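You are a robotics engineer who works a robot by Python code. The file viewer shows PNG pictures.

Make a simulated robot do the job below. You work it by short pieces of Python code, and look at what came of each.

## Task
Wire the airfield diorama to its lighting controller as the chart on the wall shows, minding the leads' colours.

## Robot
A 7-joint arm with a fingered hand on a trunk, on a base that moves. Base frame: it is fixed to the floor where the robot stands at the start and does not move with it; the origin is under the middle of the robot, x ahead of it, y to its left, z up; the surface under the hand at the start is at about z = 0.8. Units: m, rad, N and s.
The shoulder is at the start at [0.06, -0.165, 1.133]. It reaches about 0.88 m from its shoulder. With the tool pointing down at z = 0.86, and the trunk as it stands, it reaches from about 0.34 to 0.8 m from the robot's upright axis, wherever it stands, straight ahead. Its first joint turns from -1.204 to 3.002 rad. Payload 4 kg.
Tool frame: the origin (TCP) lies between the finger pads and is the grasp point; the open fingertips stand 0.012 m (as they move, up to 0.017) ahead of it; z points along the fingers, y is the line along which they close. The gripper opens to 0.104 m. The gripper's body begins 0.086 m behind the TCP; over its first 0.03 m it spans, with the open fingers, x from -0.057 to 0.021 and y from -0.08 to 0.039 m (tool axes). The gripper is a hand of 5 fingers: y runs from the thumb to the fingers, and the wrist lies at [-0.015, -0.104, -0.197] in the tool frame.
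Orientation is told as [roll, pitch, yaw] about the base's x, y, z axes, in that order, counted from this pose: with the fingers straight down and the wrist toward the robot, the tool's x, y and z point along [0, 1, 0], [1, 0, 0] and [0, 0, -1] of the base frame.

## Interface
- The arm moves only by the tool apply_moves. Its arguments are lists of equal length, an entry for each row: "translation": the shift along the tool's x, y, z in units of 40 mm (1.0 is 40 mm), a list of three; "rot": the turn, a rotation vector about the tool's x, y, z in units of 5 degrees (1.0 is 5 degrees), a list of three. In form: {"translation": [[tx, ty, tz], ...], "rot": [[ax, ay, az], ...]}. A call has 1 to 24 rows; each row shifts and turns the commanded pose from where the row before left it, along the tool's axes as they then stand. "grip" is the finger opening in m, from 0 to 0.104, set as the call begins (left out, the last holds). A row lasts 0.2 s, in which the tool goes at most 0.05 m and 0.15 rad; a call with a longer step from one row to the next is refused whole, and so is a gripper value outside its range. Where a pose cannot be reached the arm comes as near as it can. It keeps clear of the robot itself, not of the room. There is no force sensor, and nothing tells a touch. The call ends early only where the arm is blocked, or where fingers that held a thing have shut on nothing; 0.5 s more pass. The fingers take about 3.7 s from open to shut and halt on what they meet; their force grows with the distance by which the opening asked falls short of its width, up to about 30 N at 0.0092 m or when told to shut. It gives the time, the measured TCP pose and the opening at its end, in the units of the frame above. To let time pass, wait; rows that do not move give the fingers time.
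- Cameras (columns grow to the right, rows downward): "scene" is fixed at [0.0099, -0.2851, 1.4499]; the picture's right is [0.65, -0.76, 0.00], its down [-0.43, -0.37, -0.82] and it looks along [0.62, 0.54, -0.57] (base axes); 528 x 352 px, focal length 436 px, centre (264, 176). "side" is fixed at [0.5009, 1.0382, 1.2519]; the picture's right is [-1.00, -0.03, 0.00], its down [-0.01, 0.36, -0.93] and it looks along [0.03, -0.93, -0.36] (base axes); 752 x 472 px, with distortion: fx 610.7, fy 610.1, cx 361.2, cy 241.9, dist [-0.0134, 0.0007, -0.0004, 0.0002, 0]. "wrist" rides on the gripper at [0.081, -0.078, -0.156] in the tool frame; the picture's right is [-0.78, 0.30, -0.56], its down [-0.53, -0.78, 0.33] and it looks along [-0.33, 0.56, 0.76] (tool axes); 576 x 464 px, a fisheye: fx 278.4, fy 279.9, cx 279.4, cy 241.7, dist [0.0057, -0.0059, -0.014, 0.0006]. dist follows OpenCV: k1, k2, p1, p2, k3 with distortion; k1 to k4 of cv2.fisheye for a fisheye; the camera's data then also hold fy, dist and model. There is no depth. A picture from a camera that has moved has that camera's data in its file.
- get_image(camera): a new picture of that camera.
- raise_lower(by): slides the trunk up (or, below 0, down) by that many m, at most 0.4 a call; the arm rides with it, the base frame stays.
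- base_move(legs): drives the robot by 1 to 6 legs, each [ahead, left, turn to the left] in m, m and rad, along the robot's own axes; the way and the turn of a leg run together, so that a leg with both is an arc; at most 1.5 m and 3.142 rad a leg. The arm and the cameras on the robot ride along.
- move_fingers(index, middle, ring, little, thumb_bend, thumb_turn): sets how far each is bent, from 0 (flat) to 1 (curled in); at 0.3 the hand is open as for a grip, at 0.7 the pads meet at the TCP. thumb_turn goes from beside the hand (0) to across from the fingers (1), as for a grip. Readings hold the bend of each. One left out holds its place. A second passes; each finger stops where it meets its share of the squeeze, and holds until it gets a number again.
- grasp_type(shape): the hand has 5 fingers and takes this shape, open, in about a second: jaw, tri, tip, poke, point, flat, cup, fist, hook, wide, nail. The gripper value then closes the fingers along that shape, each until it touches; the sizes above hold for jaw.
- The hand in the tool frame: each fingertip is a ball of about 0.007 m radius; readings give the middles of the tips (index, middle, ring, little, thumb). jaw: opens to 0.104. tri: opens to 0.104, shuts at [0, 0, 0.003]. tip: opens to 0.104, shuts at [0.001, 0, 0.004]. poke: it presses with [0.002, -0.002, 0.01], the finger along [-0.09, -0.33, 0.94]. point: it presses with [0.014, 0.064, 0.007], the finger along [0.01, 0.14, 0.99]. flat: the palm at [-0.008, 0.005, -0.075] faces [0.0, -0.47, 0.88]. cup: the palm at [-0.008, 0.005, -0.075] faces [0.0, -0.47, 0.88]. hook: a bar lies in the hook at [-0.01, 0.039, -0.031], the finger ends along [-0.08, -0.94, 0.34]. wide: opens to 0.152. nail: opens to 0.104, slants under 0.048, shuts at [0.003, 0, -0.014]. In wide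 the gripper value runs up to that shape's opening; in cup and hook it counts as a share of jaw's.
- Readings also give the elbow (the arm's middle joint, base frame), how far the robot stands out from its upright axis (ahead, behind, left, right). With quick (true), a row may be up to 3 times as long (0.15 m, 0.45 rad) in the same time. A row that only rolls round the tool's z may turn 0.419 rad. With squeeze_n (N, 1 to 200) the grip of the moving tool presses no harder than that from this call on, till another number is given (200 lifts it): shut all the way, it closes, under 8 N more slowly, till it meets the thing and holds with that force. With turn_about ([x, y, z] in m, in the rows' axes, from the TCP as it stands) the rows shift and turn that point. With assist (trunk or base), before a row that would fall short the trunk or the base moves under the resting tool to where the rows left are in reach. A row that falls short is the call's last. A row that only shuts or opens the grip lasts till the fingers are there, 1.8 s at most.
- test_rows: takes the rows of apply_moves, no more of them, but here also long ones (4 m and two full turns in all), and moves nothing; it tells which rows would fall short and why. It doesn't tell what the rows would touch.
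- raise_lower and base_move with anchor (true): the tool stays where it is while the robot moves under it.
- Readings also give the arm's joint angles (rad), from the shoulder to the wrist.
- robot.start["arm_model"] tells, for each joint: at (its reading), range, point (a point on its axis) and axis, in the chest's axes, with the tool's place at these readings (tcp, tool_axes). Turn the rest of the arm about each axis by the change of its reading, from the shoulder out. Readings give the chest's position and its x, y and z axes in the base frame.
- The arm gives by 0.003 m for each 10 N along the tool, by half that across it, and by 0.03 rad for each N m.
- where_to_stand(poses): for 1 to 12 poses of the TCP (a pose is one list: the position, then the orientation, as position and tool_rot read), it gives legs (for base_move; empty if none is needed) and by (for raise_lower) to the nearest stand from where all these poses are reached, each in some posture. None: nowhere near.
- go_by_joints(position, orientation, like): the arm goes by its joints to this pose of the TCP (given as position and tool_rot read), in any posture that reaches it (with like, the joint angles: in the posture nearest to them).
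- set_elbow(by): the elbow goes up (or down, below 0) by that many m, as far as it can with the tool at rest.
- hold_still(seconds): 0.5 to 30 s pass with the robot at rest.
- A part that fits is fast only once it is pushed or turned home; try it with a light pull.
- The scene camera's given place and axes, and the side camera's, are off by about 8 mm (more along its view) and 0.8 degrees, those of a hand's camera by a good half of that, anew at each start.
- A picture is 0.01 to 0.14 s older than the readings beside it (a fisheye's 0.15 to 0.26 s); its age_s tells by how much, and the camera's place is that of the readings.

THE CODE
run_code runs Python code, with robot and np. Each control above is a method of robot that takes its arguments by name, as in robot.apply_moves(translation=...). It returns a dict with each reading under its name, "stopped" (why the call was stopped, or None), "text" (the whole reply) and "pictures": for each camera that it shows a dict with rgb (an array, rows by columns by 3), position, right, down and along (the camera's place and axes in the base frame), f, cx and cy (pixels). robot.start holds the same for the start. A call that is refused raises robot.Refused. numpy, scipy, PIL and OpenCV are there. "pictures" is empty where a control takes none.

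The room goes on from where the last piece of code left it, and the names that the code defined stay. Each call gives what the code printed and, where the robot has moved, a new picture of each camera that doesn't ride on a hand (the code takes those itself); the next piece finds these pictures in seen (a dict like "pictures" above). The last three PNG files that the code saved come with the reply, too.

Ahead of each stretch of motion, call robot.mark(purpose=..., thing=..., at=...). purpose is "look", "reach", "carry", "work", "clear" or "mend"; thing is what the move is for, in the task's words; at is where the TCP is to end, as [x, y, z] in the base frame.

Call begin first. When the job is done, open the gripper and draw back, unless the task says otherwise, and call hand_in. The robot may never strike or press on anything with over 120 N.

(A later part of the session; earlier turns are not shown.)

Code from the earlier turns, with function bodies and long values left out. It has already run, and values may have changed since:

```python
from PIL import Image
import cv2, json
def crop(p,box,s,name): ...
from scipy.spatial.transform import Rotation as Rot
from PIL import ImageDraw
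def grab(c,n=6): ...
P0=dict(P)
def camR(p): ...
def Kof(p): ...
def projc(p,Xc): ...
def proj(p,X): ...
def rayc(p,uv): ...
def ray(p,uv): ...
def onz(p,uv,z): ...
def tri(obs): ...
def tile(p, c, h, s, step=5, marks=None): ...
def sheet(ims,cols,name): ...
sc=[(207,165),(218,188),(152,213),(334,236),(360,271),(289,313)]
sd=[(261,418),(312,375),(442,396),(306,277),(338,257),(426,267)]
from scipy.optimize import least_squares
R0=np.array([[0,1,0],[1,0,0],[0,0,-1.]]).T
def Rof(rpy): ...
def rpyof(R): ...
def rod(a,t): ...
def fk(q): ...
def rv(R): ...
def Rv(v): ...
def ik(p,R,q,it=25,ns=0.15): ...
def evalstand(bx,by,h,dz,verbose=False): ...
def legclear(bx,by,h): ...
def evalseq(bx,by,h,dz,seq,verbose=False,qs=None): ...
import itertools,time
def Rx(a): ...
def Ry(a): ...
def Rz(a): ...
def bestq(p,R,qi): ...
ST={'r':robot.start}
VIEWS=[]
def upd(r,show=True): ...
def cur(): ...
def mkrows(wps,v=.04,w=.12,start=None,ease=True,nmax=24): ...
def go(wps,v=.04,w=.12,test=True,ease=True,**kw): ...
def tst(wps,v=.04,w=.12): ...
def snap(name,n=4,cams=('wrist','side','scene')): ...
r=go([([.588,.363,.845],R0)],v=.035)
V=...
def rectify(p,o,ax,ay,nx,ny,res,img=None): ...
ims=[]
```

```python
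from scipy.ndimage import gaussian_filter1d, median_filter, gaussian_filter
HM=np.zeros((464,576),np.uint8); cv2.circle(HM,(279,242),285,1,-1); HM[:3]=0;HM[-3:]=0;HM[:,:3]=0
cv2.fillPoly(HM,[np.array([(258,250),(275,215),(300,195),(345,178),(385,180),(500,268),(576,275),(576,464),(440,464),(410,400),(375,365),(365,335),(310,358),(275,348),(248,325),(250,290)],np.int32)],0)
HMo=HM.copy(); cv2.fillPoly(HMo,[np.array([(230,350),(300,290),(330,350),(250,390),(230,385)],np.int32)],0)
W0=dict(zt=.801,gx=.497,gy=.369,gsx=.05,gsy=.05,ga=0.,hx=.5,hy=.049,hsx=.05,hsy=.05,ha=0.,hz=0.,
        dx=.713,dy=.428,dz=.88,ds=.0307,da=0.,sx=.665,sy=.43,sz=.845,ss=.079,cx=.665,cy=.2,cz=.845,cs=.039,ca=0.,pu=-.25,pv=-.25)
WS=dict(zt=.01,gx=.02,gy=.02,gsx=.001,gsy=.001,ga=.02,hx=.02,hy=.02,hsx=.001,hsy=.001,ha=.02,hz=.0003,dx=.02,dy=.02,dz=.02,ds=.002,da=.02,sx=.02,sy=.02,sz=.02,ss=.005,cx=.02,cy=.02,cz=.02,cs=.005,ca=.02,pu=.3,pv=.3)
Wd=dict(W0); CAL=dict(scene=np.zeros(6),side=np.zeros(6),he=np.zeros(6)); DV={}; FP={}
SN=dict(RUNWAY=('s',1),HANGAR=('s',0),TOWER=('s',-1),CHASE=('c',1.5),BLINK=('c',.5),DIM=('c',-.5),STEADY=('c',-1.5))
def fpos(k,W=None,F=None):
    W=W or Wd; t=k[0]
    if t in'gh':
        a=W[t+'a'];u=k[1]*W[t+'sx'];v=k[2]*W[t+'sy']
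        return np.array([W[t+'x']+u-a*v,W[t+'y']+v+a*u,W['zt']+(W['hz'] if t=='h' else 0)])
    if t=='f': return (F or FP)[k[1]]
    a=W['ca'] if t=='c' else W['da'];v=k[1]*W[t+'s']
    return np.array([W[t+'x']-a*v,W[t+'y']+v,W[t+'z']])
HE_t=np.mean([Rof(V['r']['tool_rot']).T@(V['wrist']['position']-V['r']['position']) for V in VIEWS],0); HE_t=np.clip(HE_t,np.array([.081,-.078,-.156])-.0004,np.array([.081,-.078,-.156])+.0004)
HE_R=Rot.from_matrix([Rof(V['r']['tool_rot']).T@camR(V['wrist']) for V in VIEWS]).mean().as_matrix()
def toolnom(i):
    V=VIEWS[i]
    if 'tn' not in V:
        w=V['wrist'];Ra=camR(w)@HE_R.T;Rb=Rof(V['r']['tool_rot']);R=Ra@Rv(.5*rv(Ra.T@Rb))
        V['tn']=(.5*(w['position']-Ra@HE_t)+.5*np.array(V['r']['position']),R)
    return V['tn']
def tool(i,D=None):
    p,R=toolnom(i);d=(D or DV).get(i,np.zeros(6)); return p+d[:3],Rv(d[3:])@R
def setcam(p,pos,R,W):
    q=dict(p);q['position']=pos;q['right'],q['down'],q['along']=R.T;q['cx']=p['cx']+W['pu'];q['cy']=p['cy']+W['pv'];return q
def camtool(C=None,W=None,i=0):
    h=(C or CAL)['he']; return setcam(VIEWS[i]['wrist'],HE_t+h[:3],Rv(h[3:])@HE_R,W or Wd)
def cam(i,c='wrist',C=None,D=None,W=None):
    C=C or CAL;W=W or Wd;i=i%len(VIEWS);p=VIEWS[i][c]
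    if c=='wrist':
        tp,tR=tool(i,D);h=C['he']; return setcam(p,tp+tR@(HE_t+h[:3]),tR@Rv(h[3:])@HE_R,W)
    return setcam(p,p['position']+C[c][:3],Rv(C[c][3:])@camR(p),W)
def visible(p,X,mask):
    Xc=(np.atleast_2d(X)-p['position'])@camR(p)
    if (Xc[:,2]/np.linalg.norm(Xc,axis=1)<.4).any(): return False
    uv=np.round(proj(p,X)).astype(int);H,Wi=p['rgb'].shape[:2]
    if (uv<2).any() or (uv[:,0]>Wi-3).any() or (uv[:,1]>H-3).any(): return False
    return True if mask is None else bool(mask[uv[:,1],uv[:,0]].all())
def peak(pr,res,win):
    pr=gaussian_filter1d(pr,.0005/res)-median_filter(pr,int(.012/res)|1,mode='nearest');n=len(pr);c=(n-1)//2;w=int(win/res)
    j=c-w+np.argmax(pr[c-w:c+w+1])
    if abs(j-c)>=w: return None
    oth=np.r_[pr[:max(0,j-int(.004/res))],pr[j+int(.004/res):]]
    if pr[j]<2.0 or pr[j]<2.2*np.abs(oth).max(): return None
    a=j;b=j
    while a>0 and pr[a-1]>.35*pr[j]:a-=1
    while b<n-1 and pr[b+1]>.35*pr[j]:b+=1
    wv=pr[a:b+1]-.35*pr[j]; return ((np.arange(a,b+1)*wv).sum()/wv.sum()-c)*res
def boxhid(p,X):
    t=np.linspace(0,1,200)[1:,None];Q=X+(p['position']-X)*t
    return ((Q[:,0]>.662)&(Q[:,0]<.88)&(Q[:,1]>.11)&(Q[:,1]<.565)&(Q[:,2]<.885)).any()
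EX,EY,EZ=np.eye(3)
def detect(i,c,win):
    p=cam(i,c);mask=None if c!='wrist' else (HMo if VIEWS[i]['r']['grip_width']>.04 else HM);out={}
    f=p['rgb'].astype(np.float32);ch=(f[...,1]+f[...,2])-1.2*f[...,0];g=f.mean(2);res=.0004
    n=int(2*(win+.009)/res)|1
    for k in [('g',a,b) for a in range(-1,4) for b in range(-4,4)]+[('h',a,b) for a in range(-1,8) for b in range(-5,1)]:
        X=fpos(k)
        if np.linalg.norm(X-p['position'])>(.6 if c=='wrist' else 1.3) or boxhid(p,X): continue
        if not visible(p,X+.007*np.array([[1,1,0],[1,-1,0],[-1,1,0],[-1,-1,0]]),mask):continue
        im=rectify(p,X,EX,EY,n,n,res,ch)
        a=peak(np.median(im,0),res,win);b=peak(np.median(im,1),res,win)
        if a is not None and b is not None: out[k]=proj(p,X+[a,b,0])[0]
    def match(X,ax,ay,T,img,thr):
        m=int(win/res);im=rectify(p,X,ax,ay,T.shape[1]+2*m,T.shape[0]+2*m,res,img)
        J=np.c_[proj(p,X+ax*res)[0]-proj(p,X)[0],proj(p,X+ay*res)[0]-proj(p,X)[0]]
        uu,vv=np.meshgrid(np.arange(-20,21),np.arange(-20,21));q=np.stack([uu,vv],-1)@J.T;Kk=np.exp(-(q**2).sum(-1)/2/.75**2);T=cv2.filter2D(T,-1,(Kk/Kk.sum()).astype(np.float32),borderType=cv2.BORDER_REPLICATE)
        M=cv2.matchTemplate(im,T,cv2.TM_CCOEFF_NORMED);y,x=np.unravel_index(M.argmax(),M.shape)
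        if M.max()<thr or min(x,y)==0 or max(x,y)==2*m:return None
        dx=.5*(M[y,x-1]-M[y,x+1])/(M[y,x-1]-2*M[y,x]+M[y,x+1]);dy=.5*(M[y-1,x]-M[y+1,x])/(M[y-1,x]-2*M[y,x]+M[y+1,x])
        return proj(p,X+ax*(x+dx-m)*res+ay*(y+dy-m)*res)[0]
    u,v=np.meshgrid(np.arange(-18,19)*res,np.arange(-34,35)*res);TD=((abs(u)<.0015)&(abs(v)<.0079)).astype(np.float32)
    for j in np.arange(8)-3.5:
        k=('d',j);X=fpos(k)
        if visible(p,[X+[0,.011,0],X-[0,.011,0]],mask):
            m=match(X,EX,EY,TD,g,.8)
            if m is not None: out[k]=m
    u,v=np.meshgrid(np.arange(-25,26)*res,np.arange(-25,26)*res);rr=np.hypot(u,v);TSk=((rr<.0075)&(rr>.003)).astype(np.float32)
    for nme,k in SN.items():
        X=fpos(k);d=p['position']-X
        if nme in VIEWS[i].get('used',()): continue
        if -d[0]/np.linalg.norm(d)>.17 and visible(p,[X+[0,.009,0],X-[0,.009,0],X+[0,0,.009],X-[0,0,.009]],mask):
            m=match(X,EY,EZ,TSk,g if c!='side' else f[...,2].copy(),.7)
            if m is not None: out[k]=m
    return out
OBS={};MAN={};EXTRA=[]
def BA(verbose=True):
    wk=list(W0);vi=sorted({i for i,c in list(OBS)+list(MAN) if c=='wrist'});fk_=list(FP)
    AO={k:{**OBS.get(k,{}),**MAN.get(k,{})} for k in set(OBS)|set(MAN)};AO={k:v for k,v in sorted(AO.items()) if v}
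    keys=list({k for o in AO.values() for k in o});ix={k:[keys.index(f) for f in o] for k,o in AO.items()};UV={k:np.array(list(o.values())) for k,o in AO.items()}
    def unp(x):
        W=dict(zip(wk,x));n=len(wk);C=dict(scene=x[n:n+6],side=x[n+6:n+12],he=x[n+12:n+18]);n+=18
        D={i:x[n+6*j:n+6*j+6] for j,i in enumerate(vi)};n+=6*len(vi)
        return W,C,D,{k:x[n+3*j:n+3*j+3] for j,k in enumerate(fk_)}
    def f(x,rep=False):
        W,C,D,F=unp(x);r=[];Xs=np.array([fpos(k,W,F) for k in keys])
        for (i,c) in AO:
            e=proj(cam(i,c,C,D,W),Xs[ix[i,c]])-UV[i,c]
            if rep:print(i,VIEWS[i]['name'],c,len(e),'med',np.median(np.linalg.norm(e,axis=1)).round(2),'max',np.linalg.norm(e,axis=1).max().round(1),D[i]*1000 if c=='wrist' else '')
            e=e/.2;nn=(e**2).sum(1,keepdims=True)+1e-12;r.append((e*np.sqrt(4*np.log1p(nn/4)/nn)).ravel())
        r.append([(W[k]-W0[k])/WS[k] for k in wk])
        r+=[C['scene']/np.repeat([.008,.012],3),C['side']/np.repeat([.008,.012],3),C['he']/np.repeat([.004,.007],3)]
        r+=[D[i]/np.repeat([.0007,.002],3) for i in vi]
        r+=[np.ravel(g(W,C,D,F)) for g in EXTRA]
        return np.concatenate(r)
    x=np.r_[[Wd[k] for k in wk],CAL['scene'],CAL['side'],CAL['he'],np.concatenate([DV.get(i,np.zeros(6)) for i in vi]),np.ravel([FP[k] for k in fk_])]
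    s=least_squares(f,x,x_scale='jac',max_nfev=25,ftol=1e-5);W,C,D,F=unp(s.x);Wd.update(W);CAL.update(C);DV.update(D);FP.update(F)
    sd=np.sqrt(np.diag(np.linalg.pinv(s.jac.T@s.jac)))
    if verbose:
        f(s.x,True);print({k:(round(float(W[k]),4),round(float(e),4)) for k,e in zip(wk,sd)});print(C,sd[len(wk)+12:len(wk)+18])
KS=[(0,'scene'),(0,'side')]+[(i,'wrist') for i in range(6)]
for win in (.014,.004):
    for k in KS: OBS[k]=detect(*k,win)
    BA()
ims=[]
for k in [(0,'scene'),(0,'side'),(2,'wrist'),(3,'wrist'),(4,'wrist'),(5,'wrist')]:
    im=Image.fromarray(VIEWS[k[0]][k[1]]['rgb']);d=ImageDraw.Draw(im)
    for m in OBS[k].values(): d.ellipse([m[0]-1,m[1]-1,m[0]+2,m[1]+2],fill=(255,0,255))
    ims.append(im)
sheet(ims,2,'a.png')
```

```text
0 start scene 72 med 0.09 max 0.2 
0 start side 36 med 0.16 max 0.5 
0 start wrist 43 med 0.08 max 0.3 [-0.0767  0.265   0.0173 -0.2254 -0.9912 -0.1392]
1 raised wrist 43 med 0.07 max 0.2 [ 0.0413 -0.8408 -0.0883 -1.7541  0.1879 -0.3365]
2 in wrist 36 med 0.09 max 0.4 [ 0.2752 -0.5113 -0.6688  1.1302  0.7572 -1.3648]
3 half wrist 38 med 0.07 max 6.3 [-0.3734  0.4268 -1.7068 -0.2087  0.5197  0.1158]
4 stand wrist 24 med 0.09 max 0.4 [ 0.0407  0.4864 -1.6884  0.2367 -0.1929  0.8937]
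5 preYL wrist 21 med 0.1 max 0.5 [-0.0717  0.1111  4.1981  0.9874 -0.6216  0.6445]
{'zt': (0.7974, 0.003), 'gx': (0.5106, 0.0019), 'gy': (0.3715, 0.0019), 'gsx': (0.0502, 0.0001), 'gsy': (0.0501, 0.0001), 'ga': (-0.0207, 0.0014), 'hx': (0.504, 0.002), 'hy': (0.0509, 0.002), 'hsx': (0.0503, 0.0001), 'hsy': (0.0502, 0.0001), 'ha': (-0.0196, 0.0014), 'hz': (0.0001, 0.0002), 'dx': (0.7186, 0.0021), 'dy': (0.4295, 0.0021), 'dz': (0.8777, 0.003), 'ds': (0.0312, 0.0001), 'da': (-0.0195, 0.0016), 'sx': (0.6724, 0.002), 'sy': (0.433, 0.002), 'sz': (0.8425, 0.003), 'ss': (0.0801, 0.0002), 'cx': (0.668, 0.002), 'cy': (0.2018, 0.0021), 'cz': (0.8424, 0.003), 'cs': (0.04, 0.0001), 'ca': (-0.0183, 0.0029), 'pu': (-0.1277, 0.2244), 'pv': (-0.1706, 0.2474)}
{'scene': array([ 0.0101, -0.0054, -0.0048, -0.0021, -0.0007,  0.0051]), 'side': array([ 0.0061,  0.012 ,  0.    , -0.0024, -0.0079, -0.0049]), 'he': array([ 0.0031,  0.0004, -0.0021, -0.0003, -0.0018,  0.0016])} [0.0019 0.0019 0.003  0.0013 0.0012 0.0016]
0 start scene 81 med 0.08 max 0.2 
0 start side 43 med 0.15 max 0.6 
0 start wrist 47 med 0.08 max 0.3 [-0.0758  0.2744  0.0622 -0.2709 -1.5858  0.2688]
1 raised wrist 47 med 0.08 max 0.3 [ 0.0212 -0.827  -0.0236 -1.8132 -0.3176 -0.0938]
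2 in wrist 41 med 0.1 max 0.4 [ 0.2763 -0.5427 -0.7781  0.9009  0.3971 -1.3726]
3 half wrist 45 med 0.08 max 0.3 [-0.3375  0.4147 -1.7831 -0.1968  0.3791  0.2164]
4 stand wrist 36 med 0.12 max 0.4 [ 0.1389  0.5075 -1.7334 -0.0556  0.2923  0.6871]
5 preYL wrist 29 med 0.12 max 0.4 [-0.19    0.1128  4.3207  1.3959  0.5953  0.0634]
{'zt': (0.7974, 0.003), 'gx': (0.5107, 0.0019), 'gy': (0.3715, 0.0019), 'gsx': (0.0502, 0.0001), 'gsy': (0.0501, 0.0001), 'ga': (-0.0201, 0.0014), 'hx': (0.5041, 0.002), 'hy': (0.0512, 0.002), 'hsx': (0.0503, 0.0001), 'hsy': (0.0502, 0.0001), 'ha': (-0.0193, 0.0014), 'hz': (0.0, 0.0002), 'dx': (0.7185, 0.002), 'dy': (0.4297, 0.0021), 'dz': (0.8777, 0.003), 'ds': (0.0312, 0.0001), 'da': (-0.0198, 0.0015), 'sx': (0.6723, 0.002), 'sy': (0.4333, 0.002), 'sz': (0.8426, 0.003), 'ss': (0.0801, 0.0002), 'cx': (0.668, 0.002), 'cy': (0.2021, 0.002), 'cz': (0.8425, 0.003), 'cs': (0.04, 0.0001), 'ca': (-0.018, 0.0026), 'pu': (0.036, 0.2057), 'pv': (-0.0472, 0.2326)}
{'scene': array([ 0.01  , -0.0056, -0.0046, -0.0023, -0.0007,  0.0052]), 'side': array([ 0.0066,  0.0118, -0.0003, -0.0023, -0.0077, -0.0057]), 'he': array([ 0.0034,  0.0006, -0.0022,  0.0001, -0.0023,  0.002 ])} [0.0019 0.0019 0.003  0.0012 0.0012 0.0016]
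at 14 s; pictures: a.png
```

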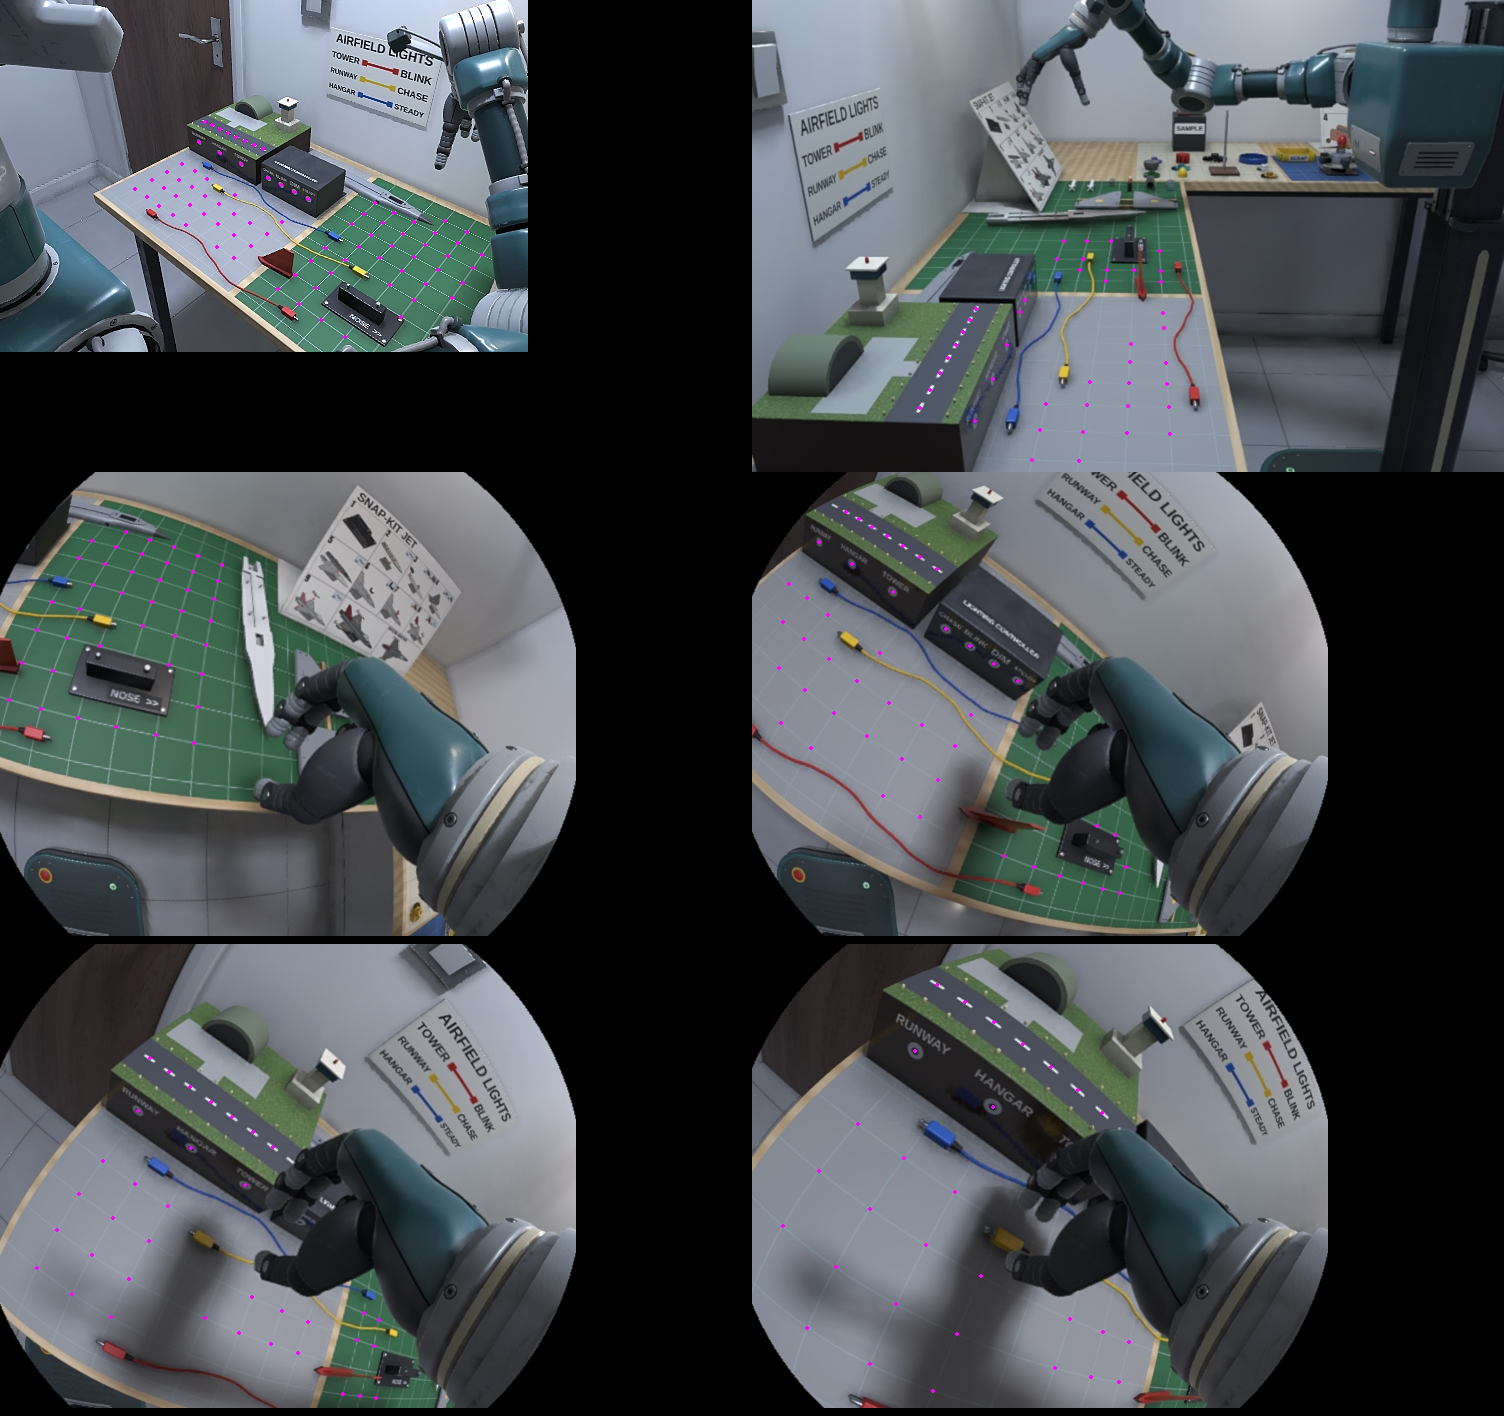

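```python
V=snap('preYL2',6); print(V['wrist']['position'],V['wrist']['age_s'])
print(np.abs(V['wrist']['rgb'].astype(float)-VIEWS[5]['wrist']['rgb']).mean())
OBS[6,'wrist']=detect(6,'wrist',.008);BA(False);OBS[6,'wrist']=detect(6,'wrist',.003);BA()
r=ST['r'];print(r['text'])
for i,V in enumerate(VIEWS):
    r=V['r'];p,R,_,_=fk(np.array(r['joint angles']));A=np.array(r['chest axes']).T
    print(V['name'],A@p+r['chest position']-r['position'])
ims=[]
for i in (1,3,4,6):
    p,R=tool(i);c=cam(i,'side');tips=p+np.array(VIEWS[i]['r']['fingertips'])@R.T
    ims.append(tile(c,proj(c,p+[0,0,.015])[0],(40,35),9,5,marks=proj(c,tips)))
sheet(ims,2,'a.png')
c=camtool(i=3);tile(c,(280,280),(60,70),8,marks=proj(c,VIEWS[3]['r']['fingertips'])).save('b.png')
```

```text
[0.5102 0.445  0.9986] 0.227
1.96220466155811
0 start scene 81 med 0.08 max 0.3 
0 start side 43 med 0.16 max 0.6 
0 start wrist 47 med 0.08 max 0.2 [ 0.004   0.0011 -0.2471 -0.777  -1.7685  0.3084]
1 raised wrist 47 med 0.08 max 0.3 [ 0.0991 -1.1046 -0.3312 -2.3037 -0.505  -0.0583]
2 in wrist 41 med 0.1 max 0.4 [ 0.1957 -0.6567 -1.1739  0.6972  0.4194 -1.3834]
3 half wrist 45 med 0.08 max 0.3 [-0.3917  0.4098 -2.4568 -0.343   0.4226  0.1465]
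4 stand wrist 36 med 0.12 max 0.4 [ 0.1884  0.7087 -2.4933 -0.1082  0.2883  0.6655]
5 preYL wrist 29 med 0.1 max 0.4 [-0.1448  0.2868  3.3978  1.4297  0.598   0.0529]
6 preYL2 wrist 29 med 0.12 max 0.4 [-0.1362  0.2985  3.3789  1.3519  0.4599  0.0077]
{'zt': (0.7966, 0.003), 'gx': (0.5117, 0.0019), 'gy': (0.3713, 0.0019), 'gsx': (0.0503, 0.0001), 'gsy': (0.0501, 0.0001), 'ga': (-0.0203, 0.0013), 'hx': (0.5051, 0.0019), 'hy': (0.0506, 0.002), 'hsx': (0.0503, 0.0001), 'hsy': (0.0503, 0.0001), 'ha': (-0.0193, 0.0013), 'hz': (0.0001, 0.0002), 'dx': (0.7198, 0.002), 'dy': (0.4296, 0.002), 'dz': (0.8769, 0.003), 'ds': (0.0312, 0.0), 'da': (-0.0197, 0.0014), 'sx': (0.6736, 0.002), 'sy': (0.4331, 0.002), 'sz': (0.8417, 0.003), 'ss': (0.0802, 0.0001), 'cx': (0.6692, 0.002), 'cy': (0.2016, 0.002), 'cz': (0.8417, 0.003), 'cs': (0.04, 0.0001), 'ca': (-0.0178, 0.0026), 'pu': (0.0736, 0.1998), 'pv': (0.0016, 0.2247)}
{'scene': array([ 0.0103, -0.0064, -0.0044, -0.0028, -0.0007,  0.0049]), 'side': array([ 0.0078,  0.0124, -0.0008, -0.0024, -0.0075, -0.0059]), 'he': array([ 0.0031,  0.0016, -0.0025,  0.0004, -0.0026,  0.0022])} [0.0019 0.0019 0.003  0.0012 0.0011 0.0015]
t: 13.5
position: [0.5885, 0.3628, 0.8417]
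tool_rot: [0.001, -0.001, -0.001]
grip_width: 0.029
shape: tri
bend: [0.58, 0.59, 0.95, 0.96, 0.59, 1.0]
fingertips: [[0.0089, 0.0216, 0.004], [-0.009, 0.0216, 0.0048], [-0.0252, -0.0062, -0.0547], [-0.0367, -0.0074, -0.0624], [-0.0006, -0.0228, 0.0031]]
joint angles: [0.269, 0.915, -1.072, 1.972, -0.009, -1.239, 1.59]
elbow: [0.4129, 0.0558, 1.1418]
joints allow a turn about the tool's z of: [1.222, -1.222]
trunk travel left (down, up): [-0.848, 0.062]
robot x, y, heading: [0.1294, 0.3974, 0.389]
stands out: [0.465, 0.24, 0.24, 0.504]
chest position: [0.1338, 0.3921, 1.3538]
chest axes: [[0.9239, 0.3826, -0.0013], [-0.3825, 0.9239, 0.0028], [0.0023, -0.0021, 1.0]]
start [-0.0056  0.0033  0.0018]
raised [-0.0025  0.0007  0.0014]
in [-0.0022  0.0031  0.0013]
half [-0.0032 -0.0005  0.0013]
stand [-0.0031 -0.0024  0.0018]
preYL [-0.0021 -0.0012  0.0034]
preYL2 [-0.0021 -0.0012  0.0034]
at 14 s; pictures: a.png, b.png
```

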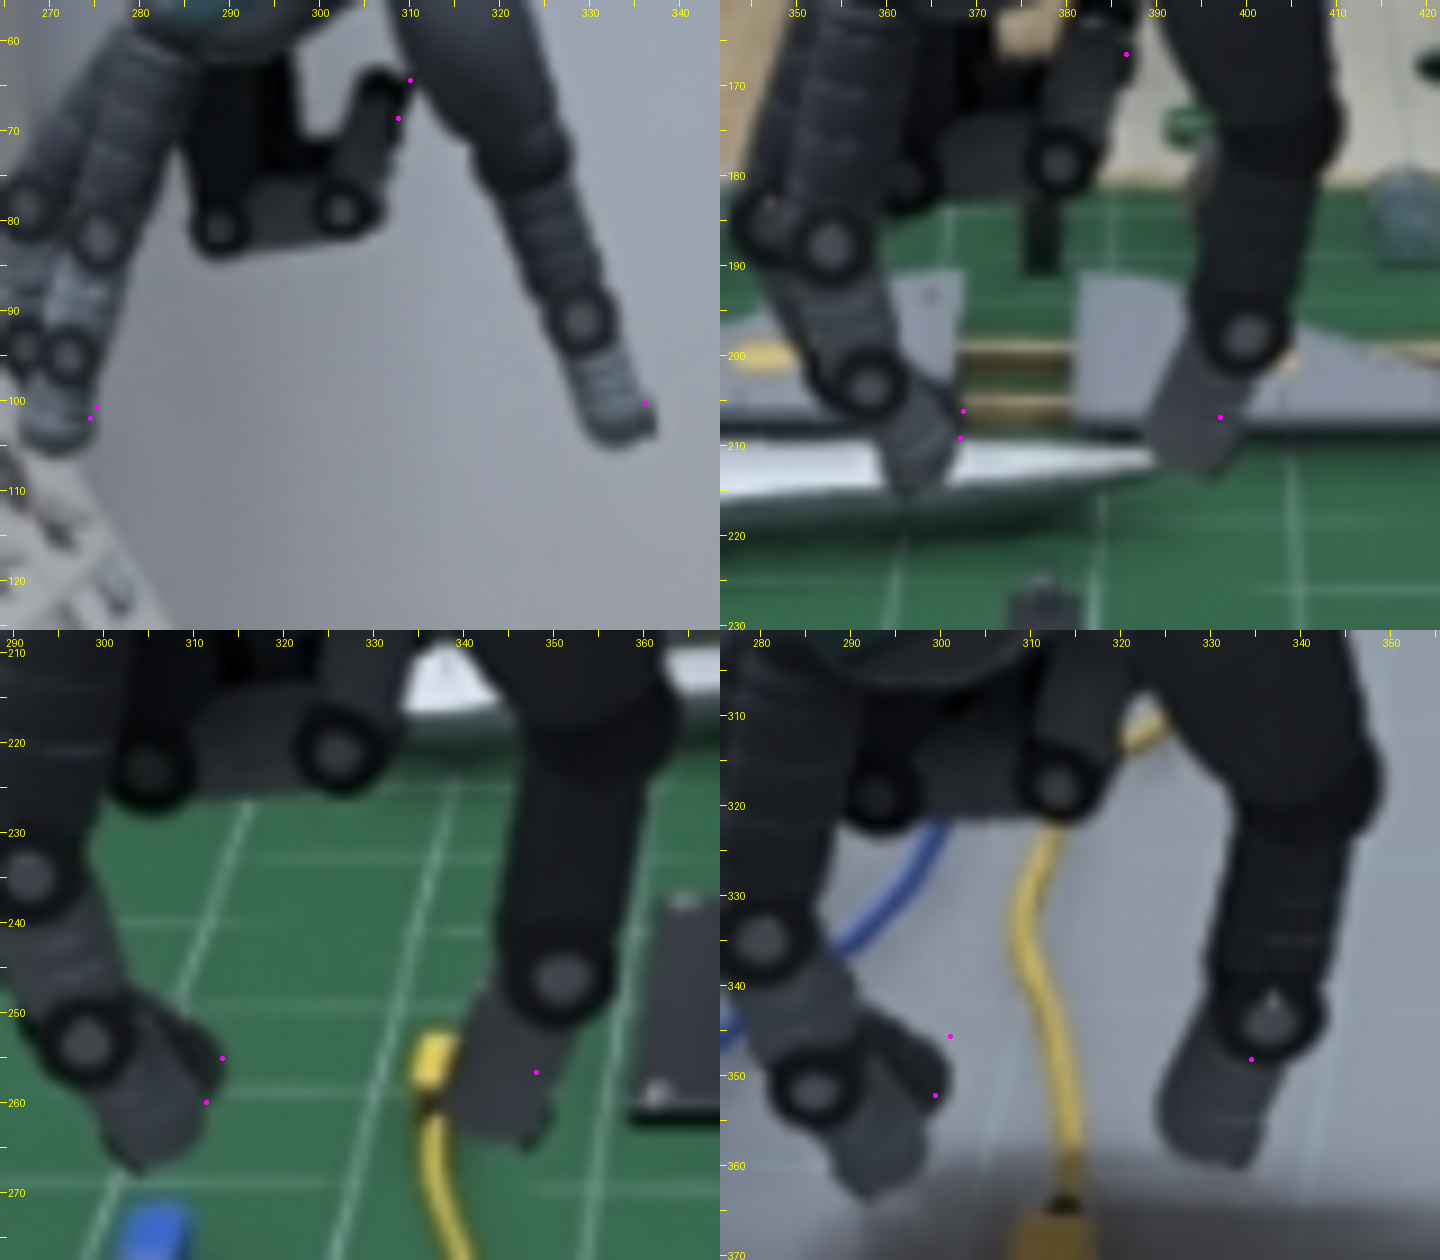

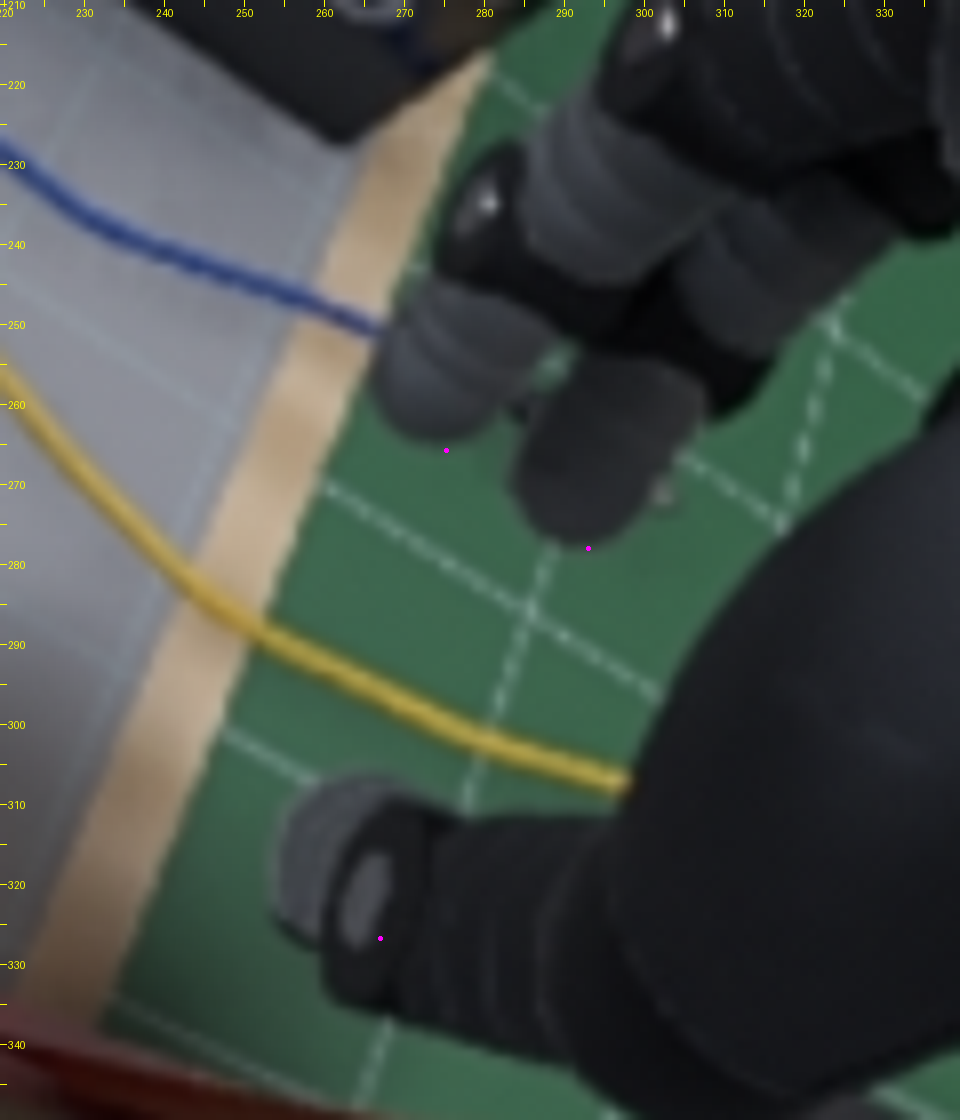

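```python
r=upd(robot.hold_still(seconds=.5))
V=snap('preYL3',6); print(V['wrist']['position'],V['wrist']['age_s'])
del OBS[6,'wrist']
STALE={1:2,2:4,3:4,4:4,5:8}
import inspect
def BA(verbose=True):
    wk=list(W0);vi=sorted({i for i,c in list(OBS)+list(MAN) if c=='wrist'});fk_=list(FP)
    AO={k:{**OBS.get(k,{}),**MAN.get(k,{})} for k in set(OBS)|set(MAN)};AO={k:v for k,v in sorted(AO.items()) if v}
    keys=list({k for o in AO.values() for k in o});ix={k:[keys.index(f) for f in o] for k,o in AO.items()};UV={k:np.array(list(o.values())) for k,o in AO.items()}
    def unp(x):
        W=dict(zip(wk,x));n=len(wk);C=dict(scene=x[n:n+6],side=x[n+6:n+12],he=x[n+12:n+18]);n+=18
        D={i:x[n+6*j:n+6*j+6] for j,i in enumerate(vi)};n+=6*len(vi)
        return W,C,D,{k:x[n+3*j:n+3*j+3] for j,k in enumerate(fk_)}
    def f(x,rep=False):
        W,C,D,F=unp(x);r=[];Xs=np.array([fpos(k,W,F) for k in keys])
        for (i,c) in AO:
            e=proj(cam(i,c,C,D,W),Xs[ix[i,c]])-UV[i,c]
            if rep:print(i,VIEWS[i]['name'],c,len(e),'med',np.median(np.linalg.norm(e,axis=1)).round(2),'max',np.linalg.norm(e,axis=1).max().round(1),(D[i]*1000).round(1) if c=='wrist' else '')
            e=e/.15;nn=(e**2).sum(1,keepdims=True)+1e-12;r.append((e*np.sqrt(4*np.log1p(nn/4)/nn)).ravel())
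        r.append([(W[k]-W0[k])/WS[k] for k in wk])
        r+=[C['scene']/np.repeat([.008,.012],3),C['side']/np.repeat([.008,.012],3),C['he']/np.repeat([.005,.007],3)]
        r+=[D[i]/np.repeat([.0007,.002],3)/STALE.get(i,1) for i in vi]
        r+=[np.ravel(g(W,C,D,F)) for g in EXTRA]
        return np.concatenate(r)
    x=np.r_[[Wd[k] for k in wk],CAL['scene'],CAL['side'],CAL['he'],np.concatenate([DV.get(i,np.zeros(6)) for i in vi]),np.ravel([FP[k] for k in fk_])]
    s=least_squares(f,x,x_scale='jac',max_nfev=40,ftol=1e-5);W,C,D,F=unp(s.x);Wd.update(W);CAL.update(C);DV.update(D);FP.update(F)
    sd=np.sqrt(np.diag(np.linalg.pinv(s.jac.T@s.jac)))
    if verbose:
        f(s.x,True);print({k:(round(float(W[k]),4),round(float(e),4)) for k,e in zip(wk,sd)});print(C,sd[len(wk)+12:len(wk)+18])
        for g in EXTRA: print('extra',np.ravel(g(W,C,D,F)).round(1))
def localize(i=-1,wins=(.008,.003)):
    i%=len(VIEWS);DV.setdefault(i,np.zeros(6))
    for win in wins:
        o=OBS[i,'wrist']=detect(i,'wrist',win);o={**o,**MAN.get((i,'wrist'),{})};X=np.array([fpos(k) for k in o]);uv=np.array(list(o.values()))
        f=lambda d:np.r_[((proj(cam(i,D={i:d}),X)-uv)/.15).ravel(),d/np.repeat([.002,.004],3)]
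        s=least_squares(f,DV[i],loss='soft_l1',x_scale=.001);s=least_squares(f,s.x,loss='cauchy',f_scale=2,x_scale=.001);DV[i]=s.x
    e=np.linalg.norm(proj(cam(i),X)-uv,axis=1);p,R=tool(i)
    print('view',i,'n',len(o),'med',np.median(e).round(2),'bad',(e>.6).sum(),'d',(s.x*1000).round(1),'tool',p,rpyof(R))
    return p,R
localize()
ims=[];i=7
p,R=tool(i);c=cam(i,'side');tips=p+np.array(VIEWS[i]['r']['fingertips'])@R.T
def gam(p,g=.6):
    q=dict(p);q['rgb']=(255*(p['rgb']/255.)**g).astype(np.uint8);return q
tile(gam(c),proj(c,p+[0,0,-.015])[0],(45,40),14,5).save('a.png')
tile(gam(cam(7)),(270,285),(50,55),12).save('b.png')
c=cam(7,'scene');tile(gam(c),proj(c,p)[0],(30,30),16,marks=proj(c,tips)).save('c.png')
```

```text
stopped: None | t 14.0 pos [0.5885, 0.3628, 0.8421] rot [0.001, -0.003, -0.001] grip 0.029 q [0.269, 0.915, -1.072, 1.974, -0.009, -1.241, 1.59]
[0.5102 0.445  0.999 ] 0.236
view 7 n 30 med 0.1 bad 0 d [ 0.5 -0.1 -2.7  2.1  0.2 -0.4] tool [0.5892 0.3631 0.8401] [ 0.0031 -0.0033 -0.002 ]
at 14 s; pictures: scene, side, a.png, b.png, c.png
```

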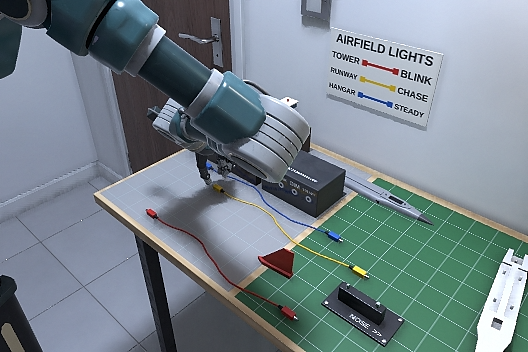

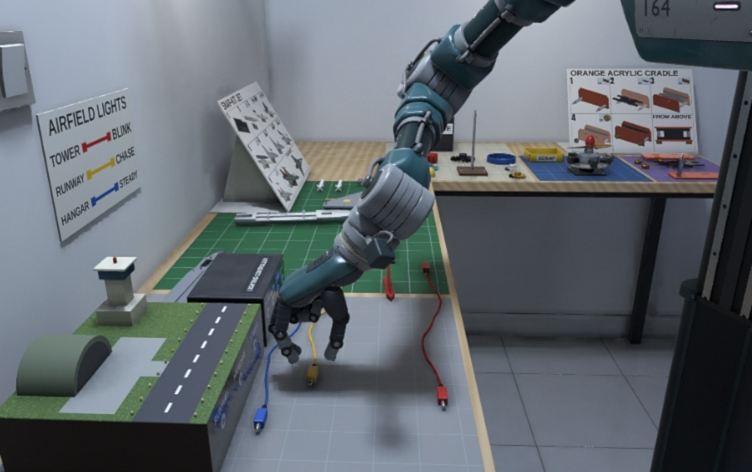

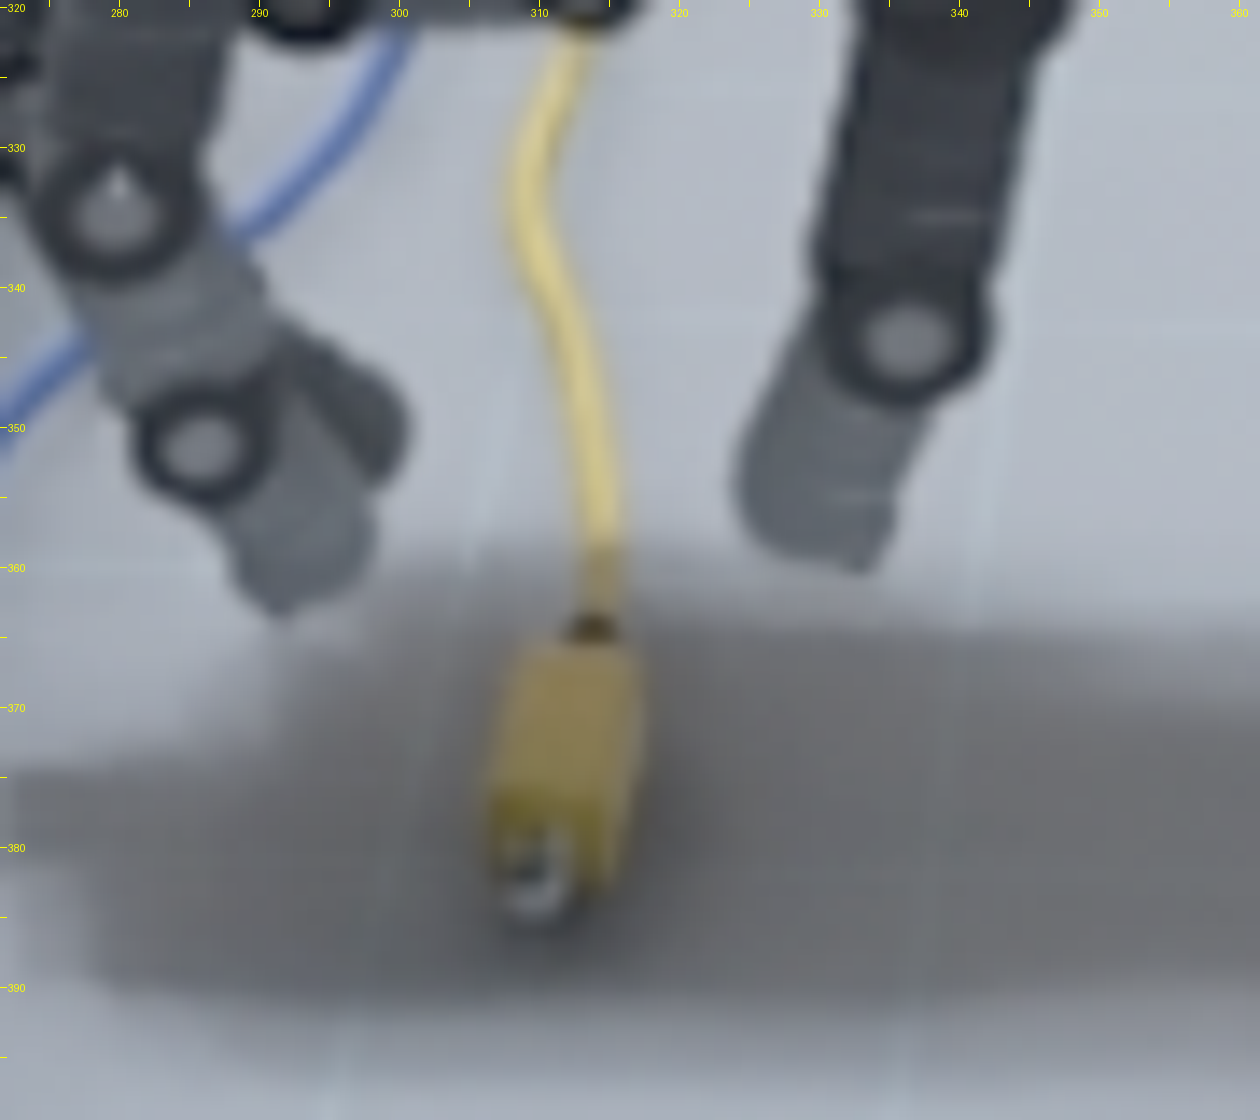

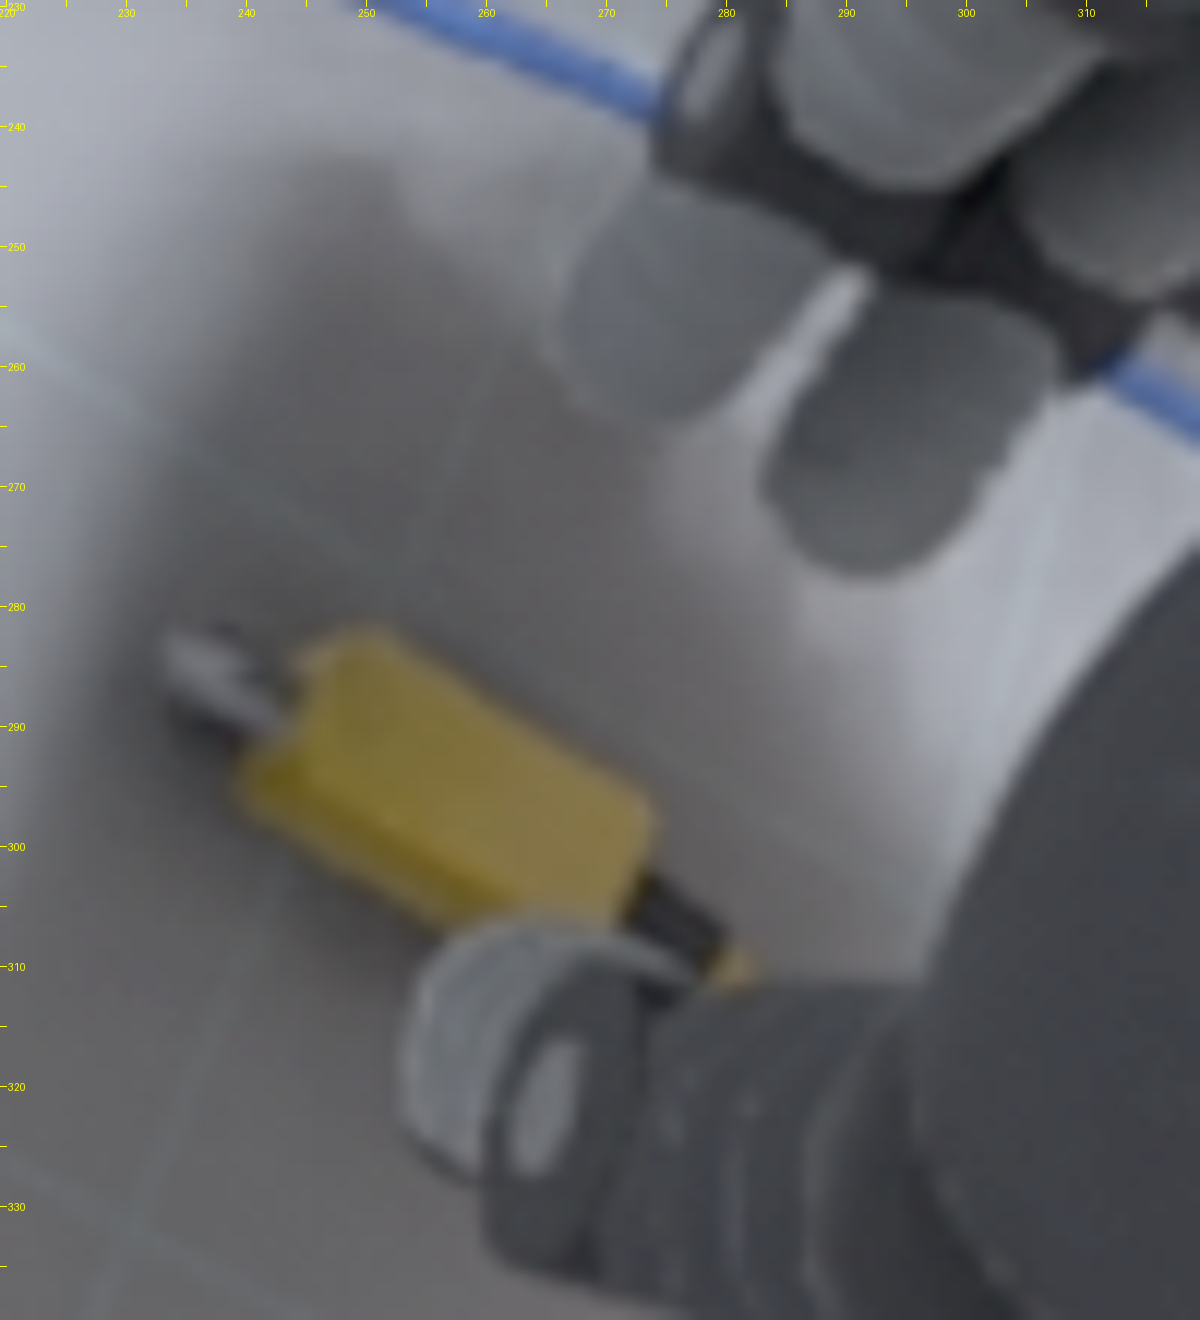

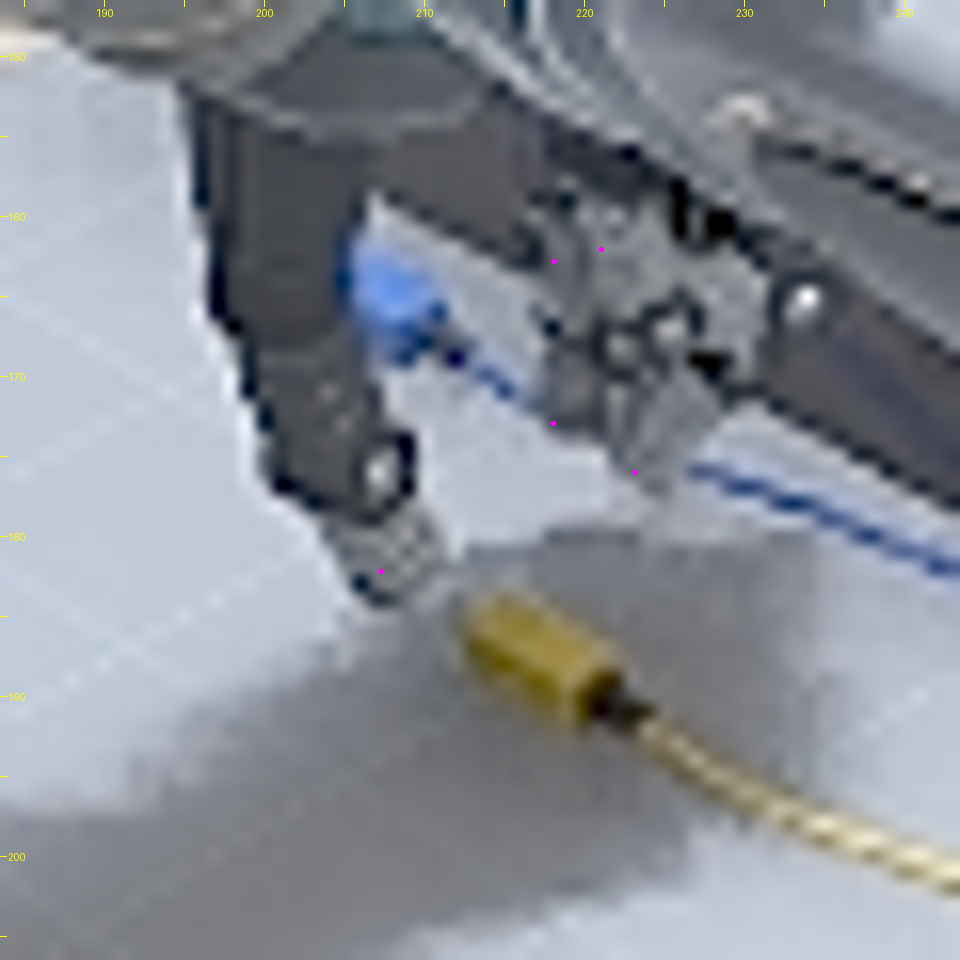

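```python
def tipcon(W,C,D,F):
    t=np.array(VIEWS[7]['r']['fingertips'])[[0,1,4]];p,R=tool(7,D);X=p+t@R.T
    return np.r_[(proj(cam(7,'wrist',C,D,W),X)-[(274.7,256),(291.5,269),(263.5,317)]).ravel()/.6,(proj(cam(7,'side',C,D,W),X)-[(293.2,357),(295.7,350.3),(329.8,353.8)]).ravel()/.5]
EXTRA[:]=[tipcon]
for k in('gsx','gsy','hsx','hsy'):WS[k]=.0002
BA()
def plugwire(c,R,dim):
    L,Wp,H,pl,pr=dim;segs=[]
    C=np.array(list(itertools.product((-L/2,L/2),(-Wp/2,Wp/2),(-H/2,H/2))))
    for a in range(8):
        for b in range(a):
            if bin(a^b).count('1')==1:segs.append(C[[a,b]])
    t=np.linspace(0,2*np.pi,17)
    for x in(L/2,L/2+pl):segs.append(np.c_[np.full(17,x),pr*np.cos(t),pr*np.sin(t)])
    return [c+s@R.T for s in segs]
def overlay(p,X,h,s,segs,g=.7):
    im=tile(gam(p,g),proj(p,X)[0],h,s);x0,y0,_=im.info['o'];d=ImageDraw.Draw(im)
    for sg in segs:
        uv=(proj(p,sg)-[x0,y0]+.5)*s;d.line([tuple(a) for a in uv],fill=(255,0,255))
    return im
zt=Wd['zt']
for uv in [(249.5,281.5),(244.3,294.5),(274.7,296.3)]: print(onz(cam(7),uv,zt+.011))
for uv in [(306,376.7),(314.8,376.8),(308.7,365.2),(317,365.3)]: print(onz(cam(0,'side'),uv,zt+.011))
PL={}
for n,a,b in zip(['BL','YL','RL','BR','YR','RR'],sc,sd): PL[n]=tri([(cam(0,'scene'),a),(cam(0,'side'),b)])[0];print(n,PL[n])
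sheet([overlay(cam(*k),PL[n],h,s,[]) for n,k,h,s in [('BL',(7,'wrist'),30,10),('RL',(4,'wrist'),25,12),('RR',(2,'wrist'),25,12),('BR',(0,'wrist'),15,20)]],2,'a.png')
```

```text
0 start scene 81 med 0.08 max 0.2 
0 start side 43 med 0.15 max 0.6 
0 start wrist 47 med 0.08 max 0.3 [-0.1  0.9  0.4 -0.3 -1.7 -0. ]
1 raised wrist 47 med 0.08 max 0.3 [ 0.1 -0.2  0.3 -1.9 -0.2 -0.4]
2 in wrist 41 med 0.1 max 0.4 [ 2.6 -2.1 -0.3  0.7  0.4 -1.7]
3 half wrist 45 med 0.07 max 0.4 [-0.4  0.4 -0.9 -1.2  0.1 -0.1]
4 stand wrist 36 med 0.1 max 0.4 [-0.2  0.1 -0.8 -1.2  0.9  0.4]
5 preYL wrist 29 med 0.09 max 0.4 [-0.7 -0.3  5.7  0.4  1.5 -0.3]
7 preYL3 wrist 30 med 0.09 max 0.4 [-0.1 -0.6 -0.4  0.9  0.6 -0.7]
{'zt': (0.7987, 0.0007), 'gx': (0.5056, 0.0007), 'gy': (0.3665, 0.0007), 'gsx': (0.0501, 0.0001), 'gsy': (0.05, 0.0001), 'ga': (-0.0186, 0.0017), 'hx': (0.4995, 0.0006), 'hy': (0.0468, 0.0007), 'hsx': (0.0501, 0.0001), 'hsy': (0.0501, 0.0001), 'ha': (-0.0178, 0.0017), 'hz': (-0.0001, 0.0001), 'dx': (0.7127, 0.0008), 'dy': (0.4249, 0.0007), 'dz': (0.8788, 0.0007), 'ds': (0.0311, 0.0), 'da': (-0.0181, 0.0018), 'sx': (0.6667, 0.0008), 'sy': (0.4284, 0.0007), 'sz': (0.8437, 0.0007), 'ss': (0.0799, 0.0001), 'cx': (0.6628, 0.0006), 'cy': (0.1977, 0.0006), 'cz': (0.8436, 0.0007), 'cs': (0.0399, 0.0001), 'ca': (-0.0165, 0.0024), 'pu': (0.1942, 0.1743), 'pv': (0.0733, 0.2018)}
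{'scene': array([ 0.0076, -0.0101, -0.0051, -0.0023, -0.0003,  0.0067]), 'side': array([ 0.0006,  0.0048, -0.0002, -0.002 , -0.0073, -0.0044]), 'he': array([-0.0017, -0.0042, -0.0017, -0.    , -0.0019,  0.0004])} [0.0005 0.0004 0.0006 0.0015 0.0015 0.002 ]
extra [-2.   0.4 -0.3 -0.4  2.6 -0.9  1.7  0.7  0.5  0.6 -0.8 -0.9]
[0.5964 0.3706 0.8097]
[0.5845 0.3706 0.8097]
[0.5966 0.3451 0.8097]
[0.5962 0.3713 0.8097]
[0.5848 0.3713 0.8097]
[0.5957 0.344  0.8097]
[0.5846 0.344  0.8097]
BL [0.641  0.4514 0.8056]
YL [0.5909 0.3575 0.804 ]
RL [0.4249 0.4014 0.8041]
BR [0.6342 0.0461 0.8054]
YR [ 0.5831 -0.0479  0.8062]
RR [ 0.4164 -0.0046  0.8044]
at 14 s; pictures: a.png
```

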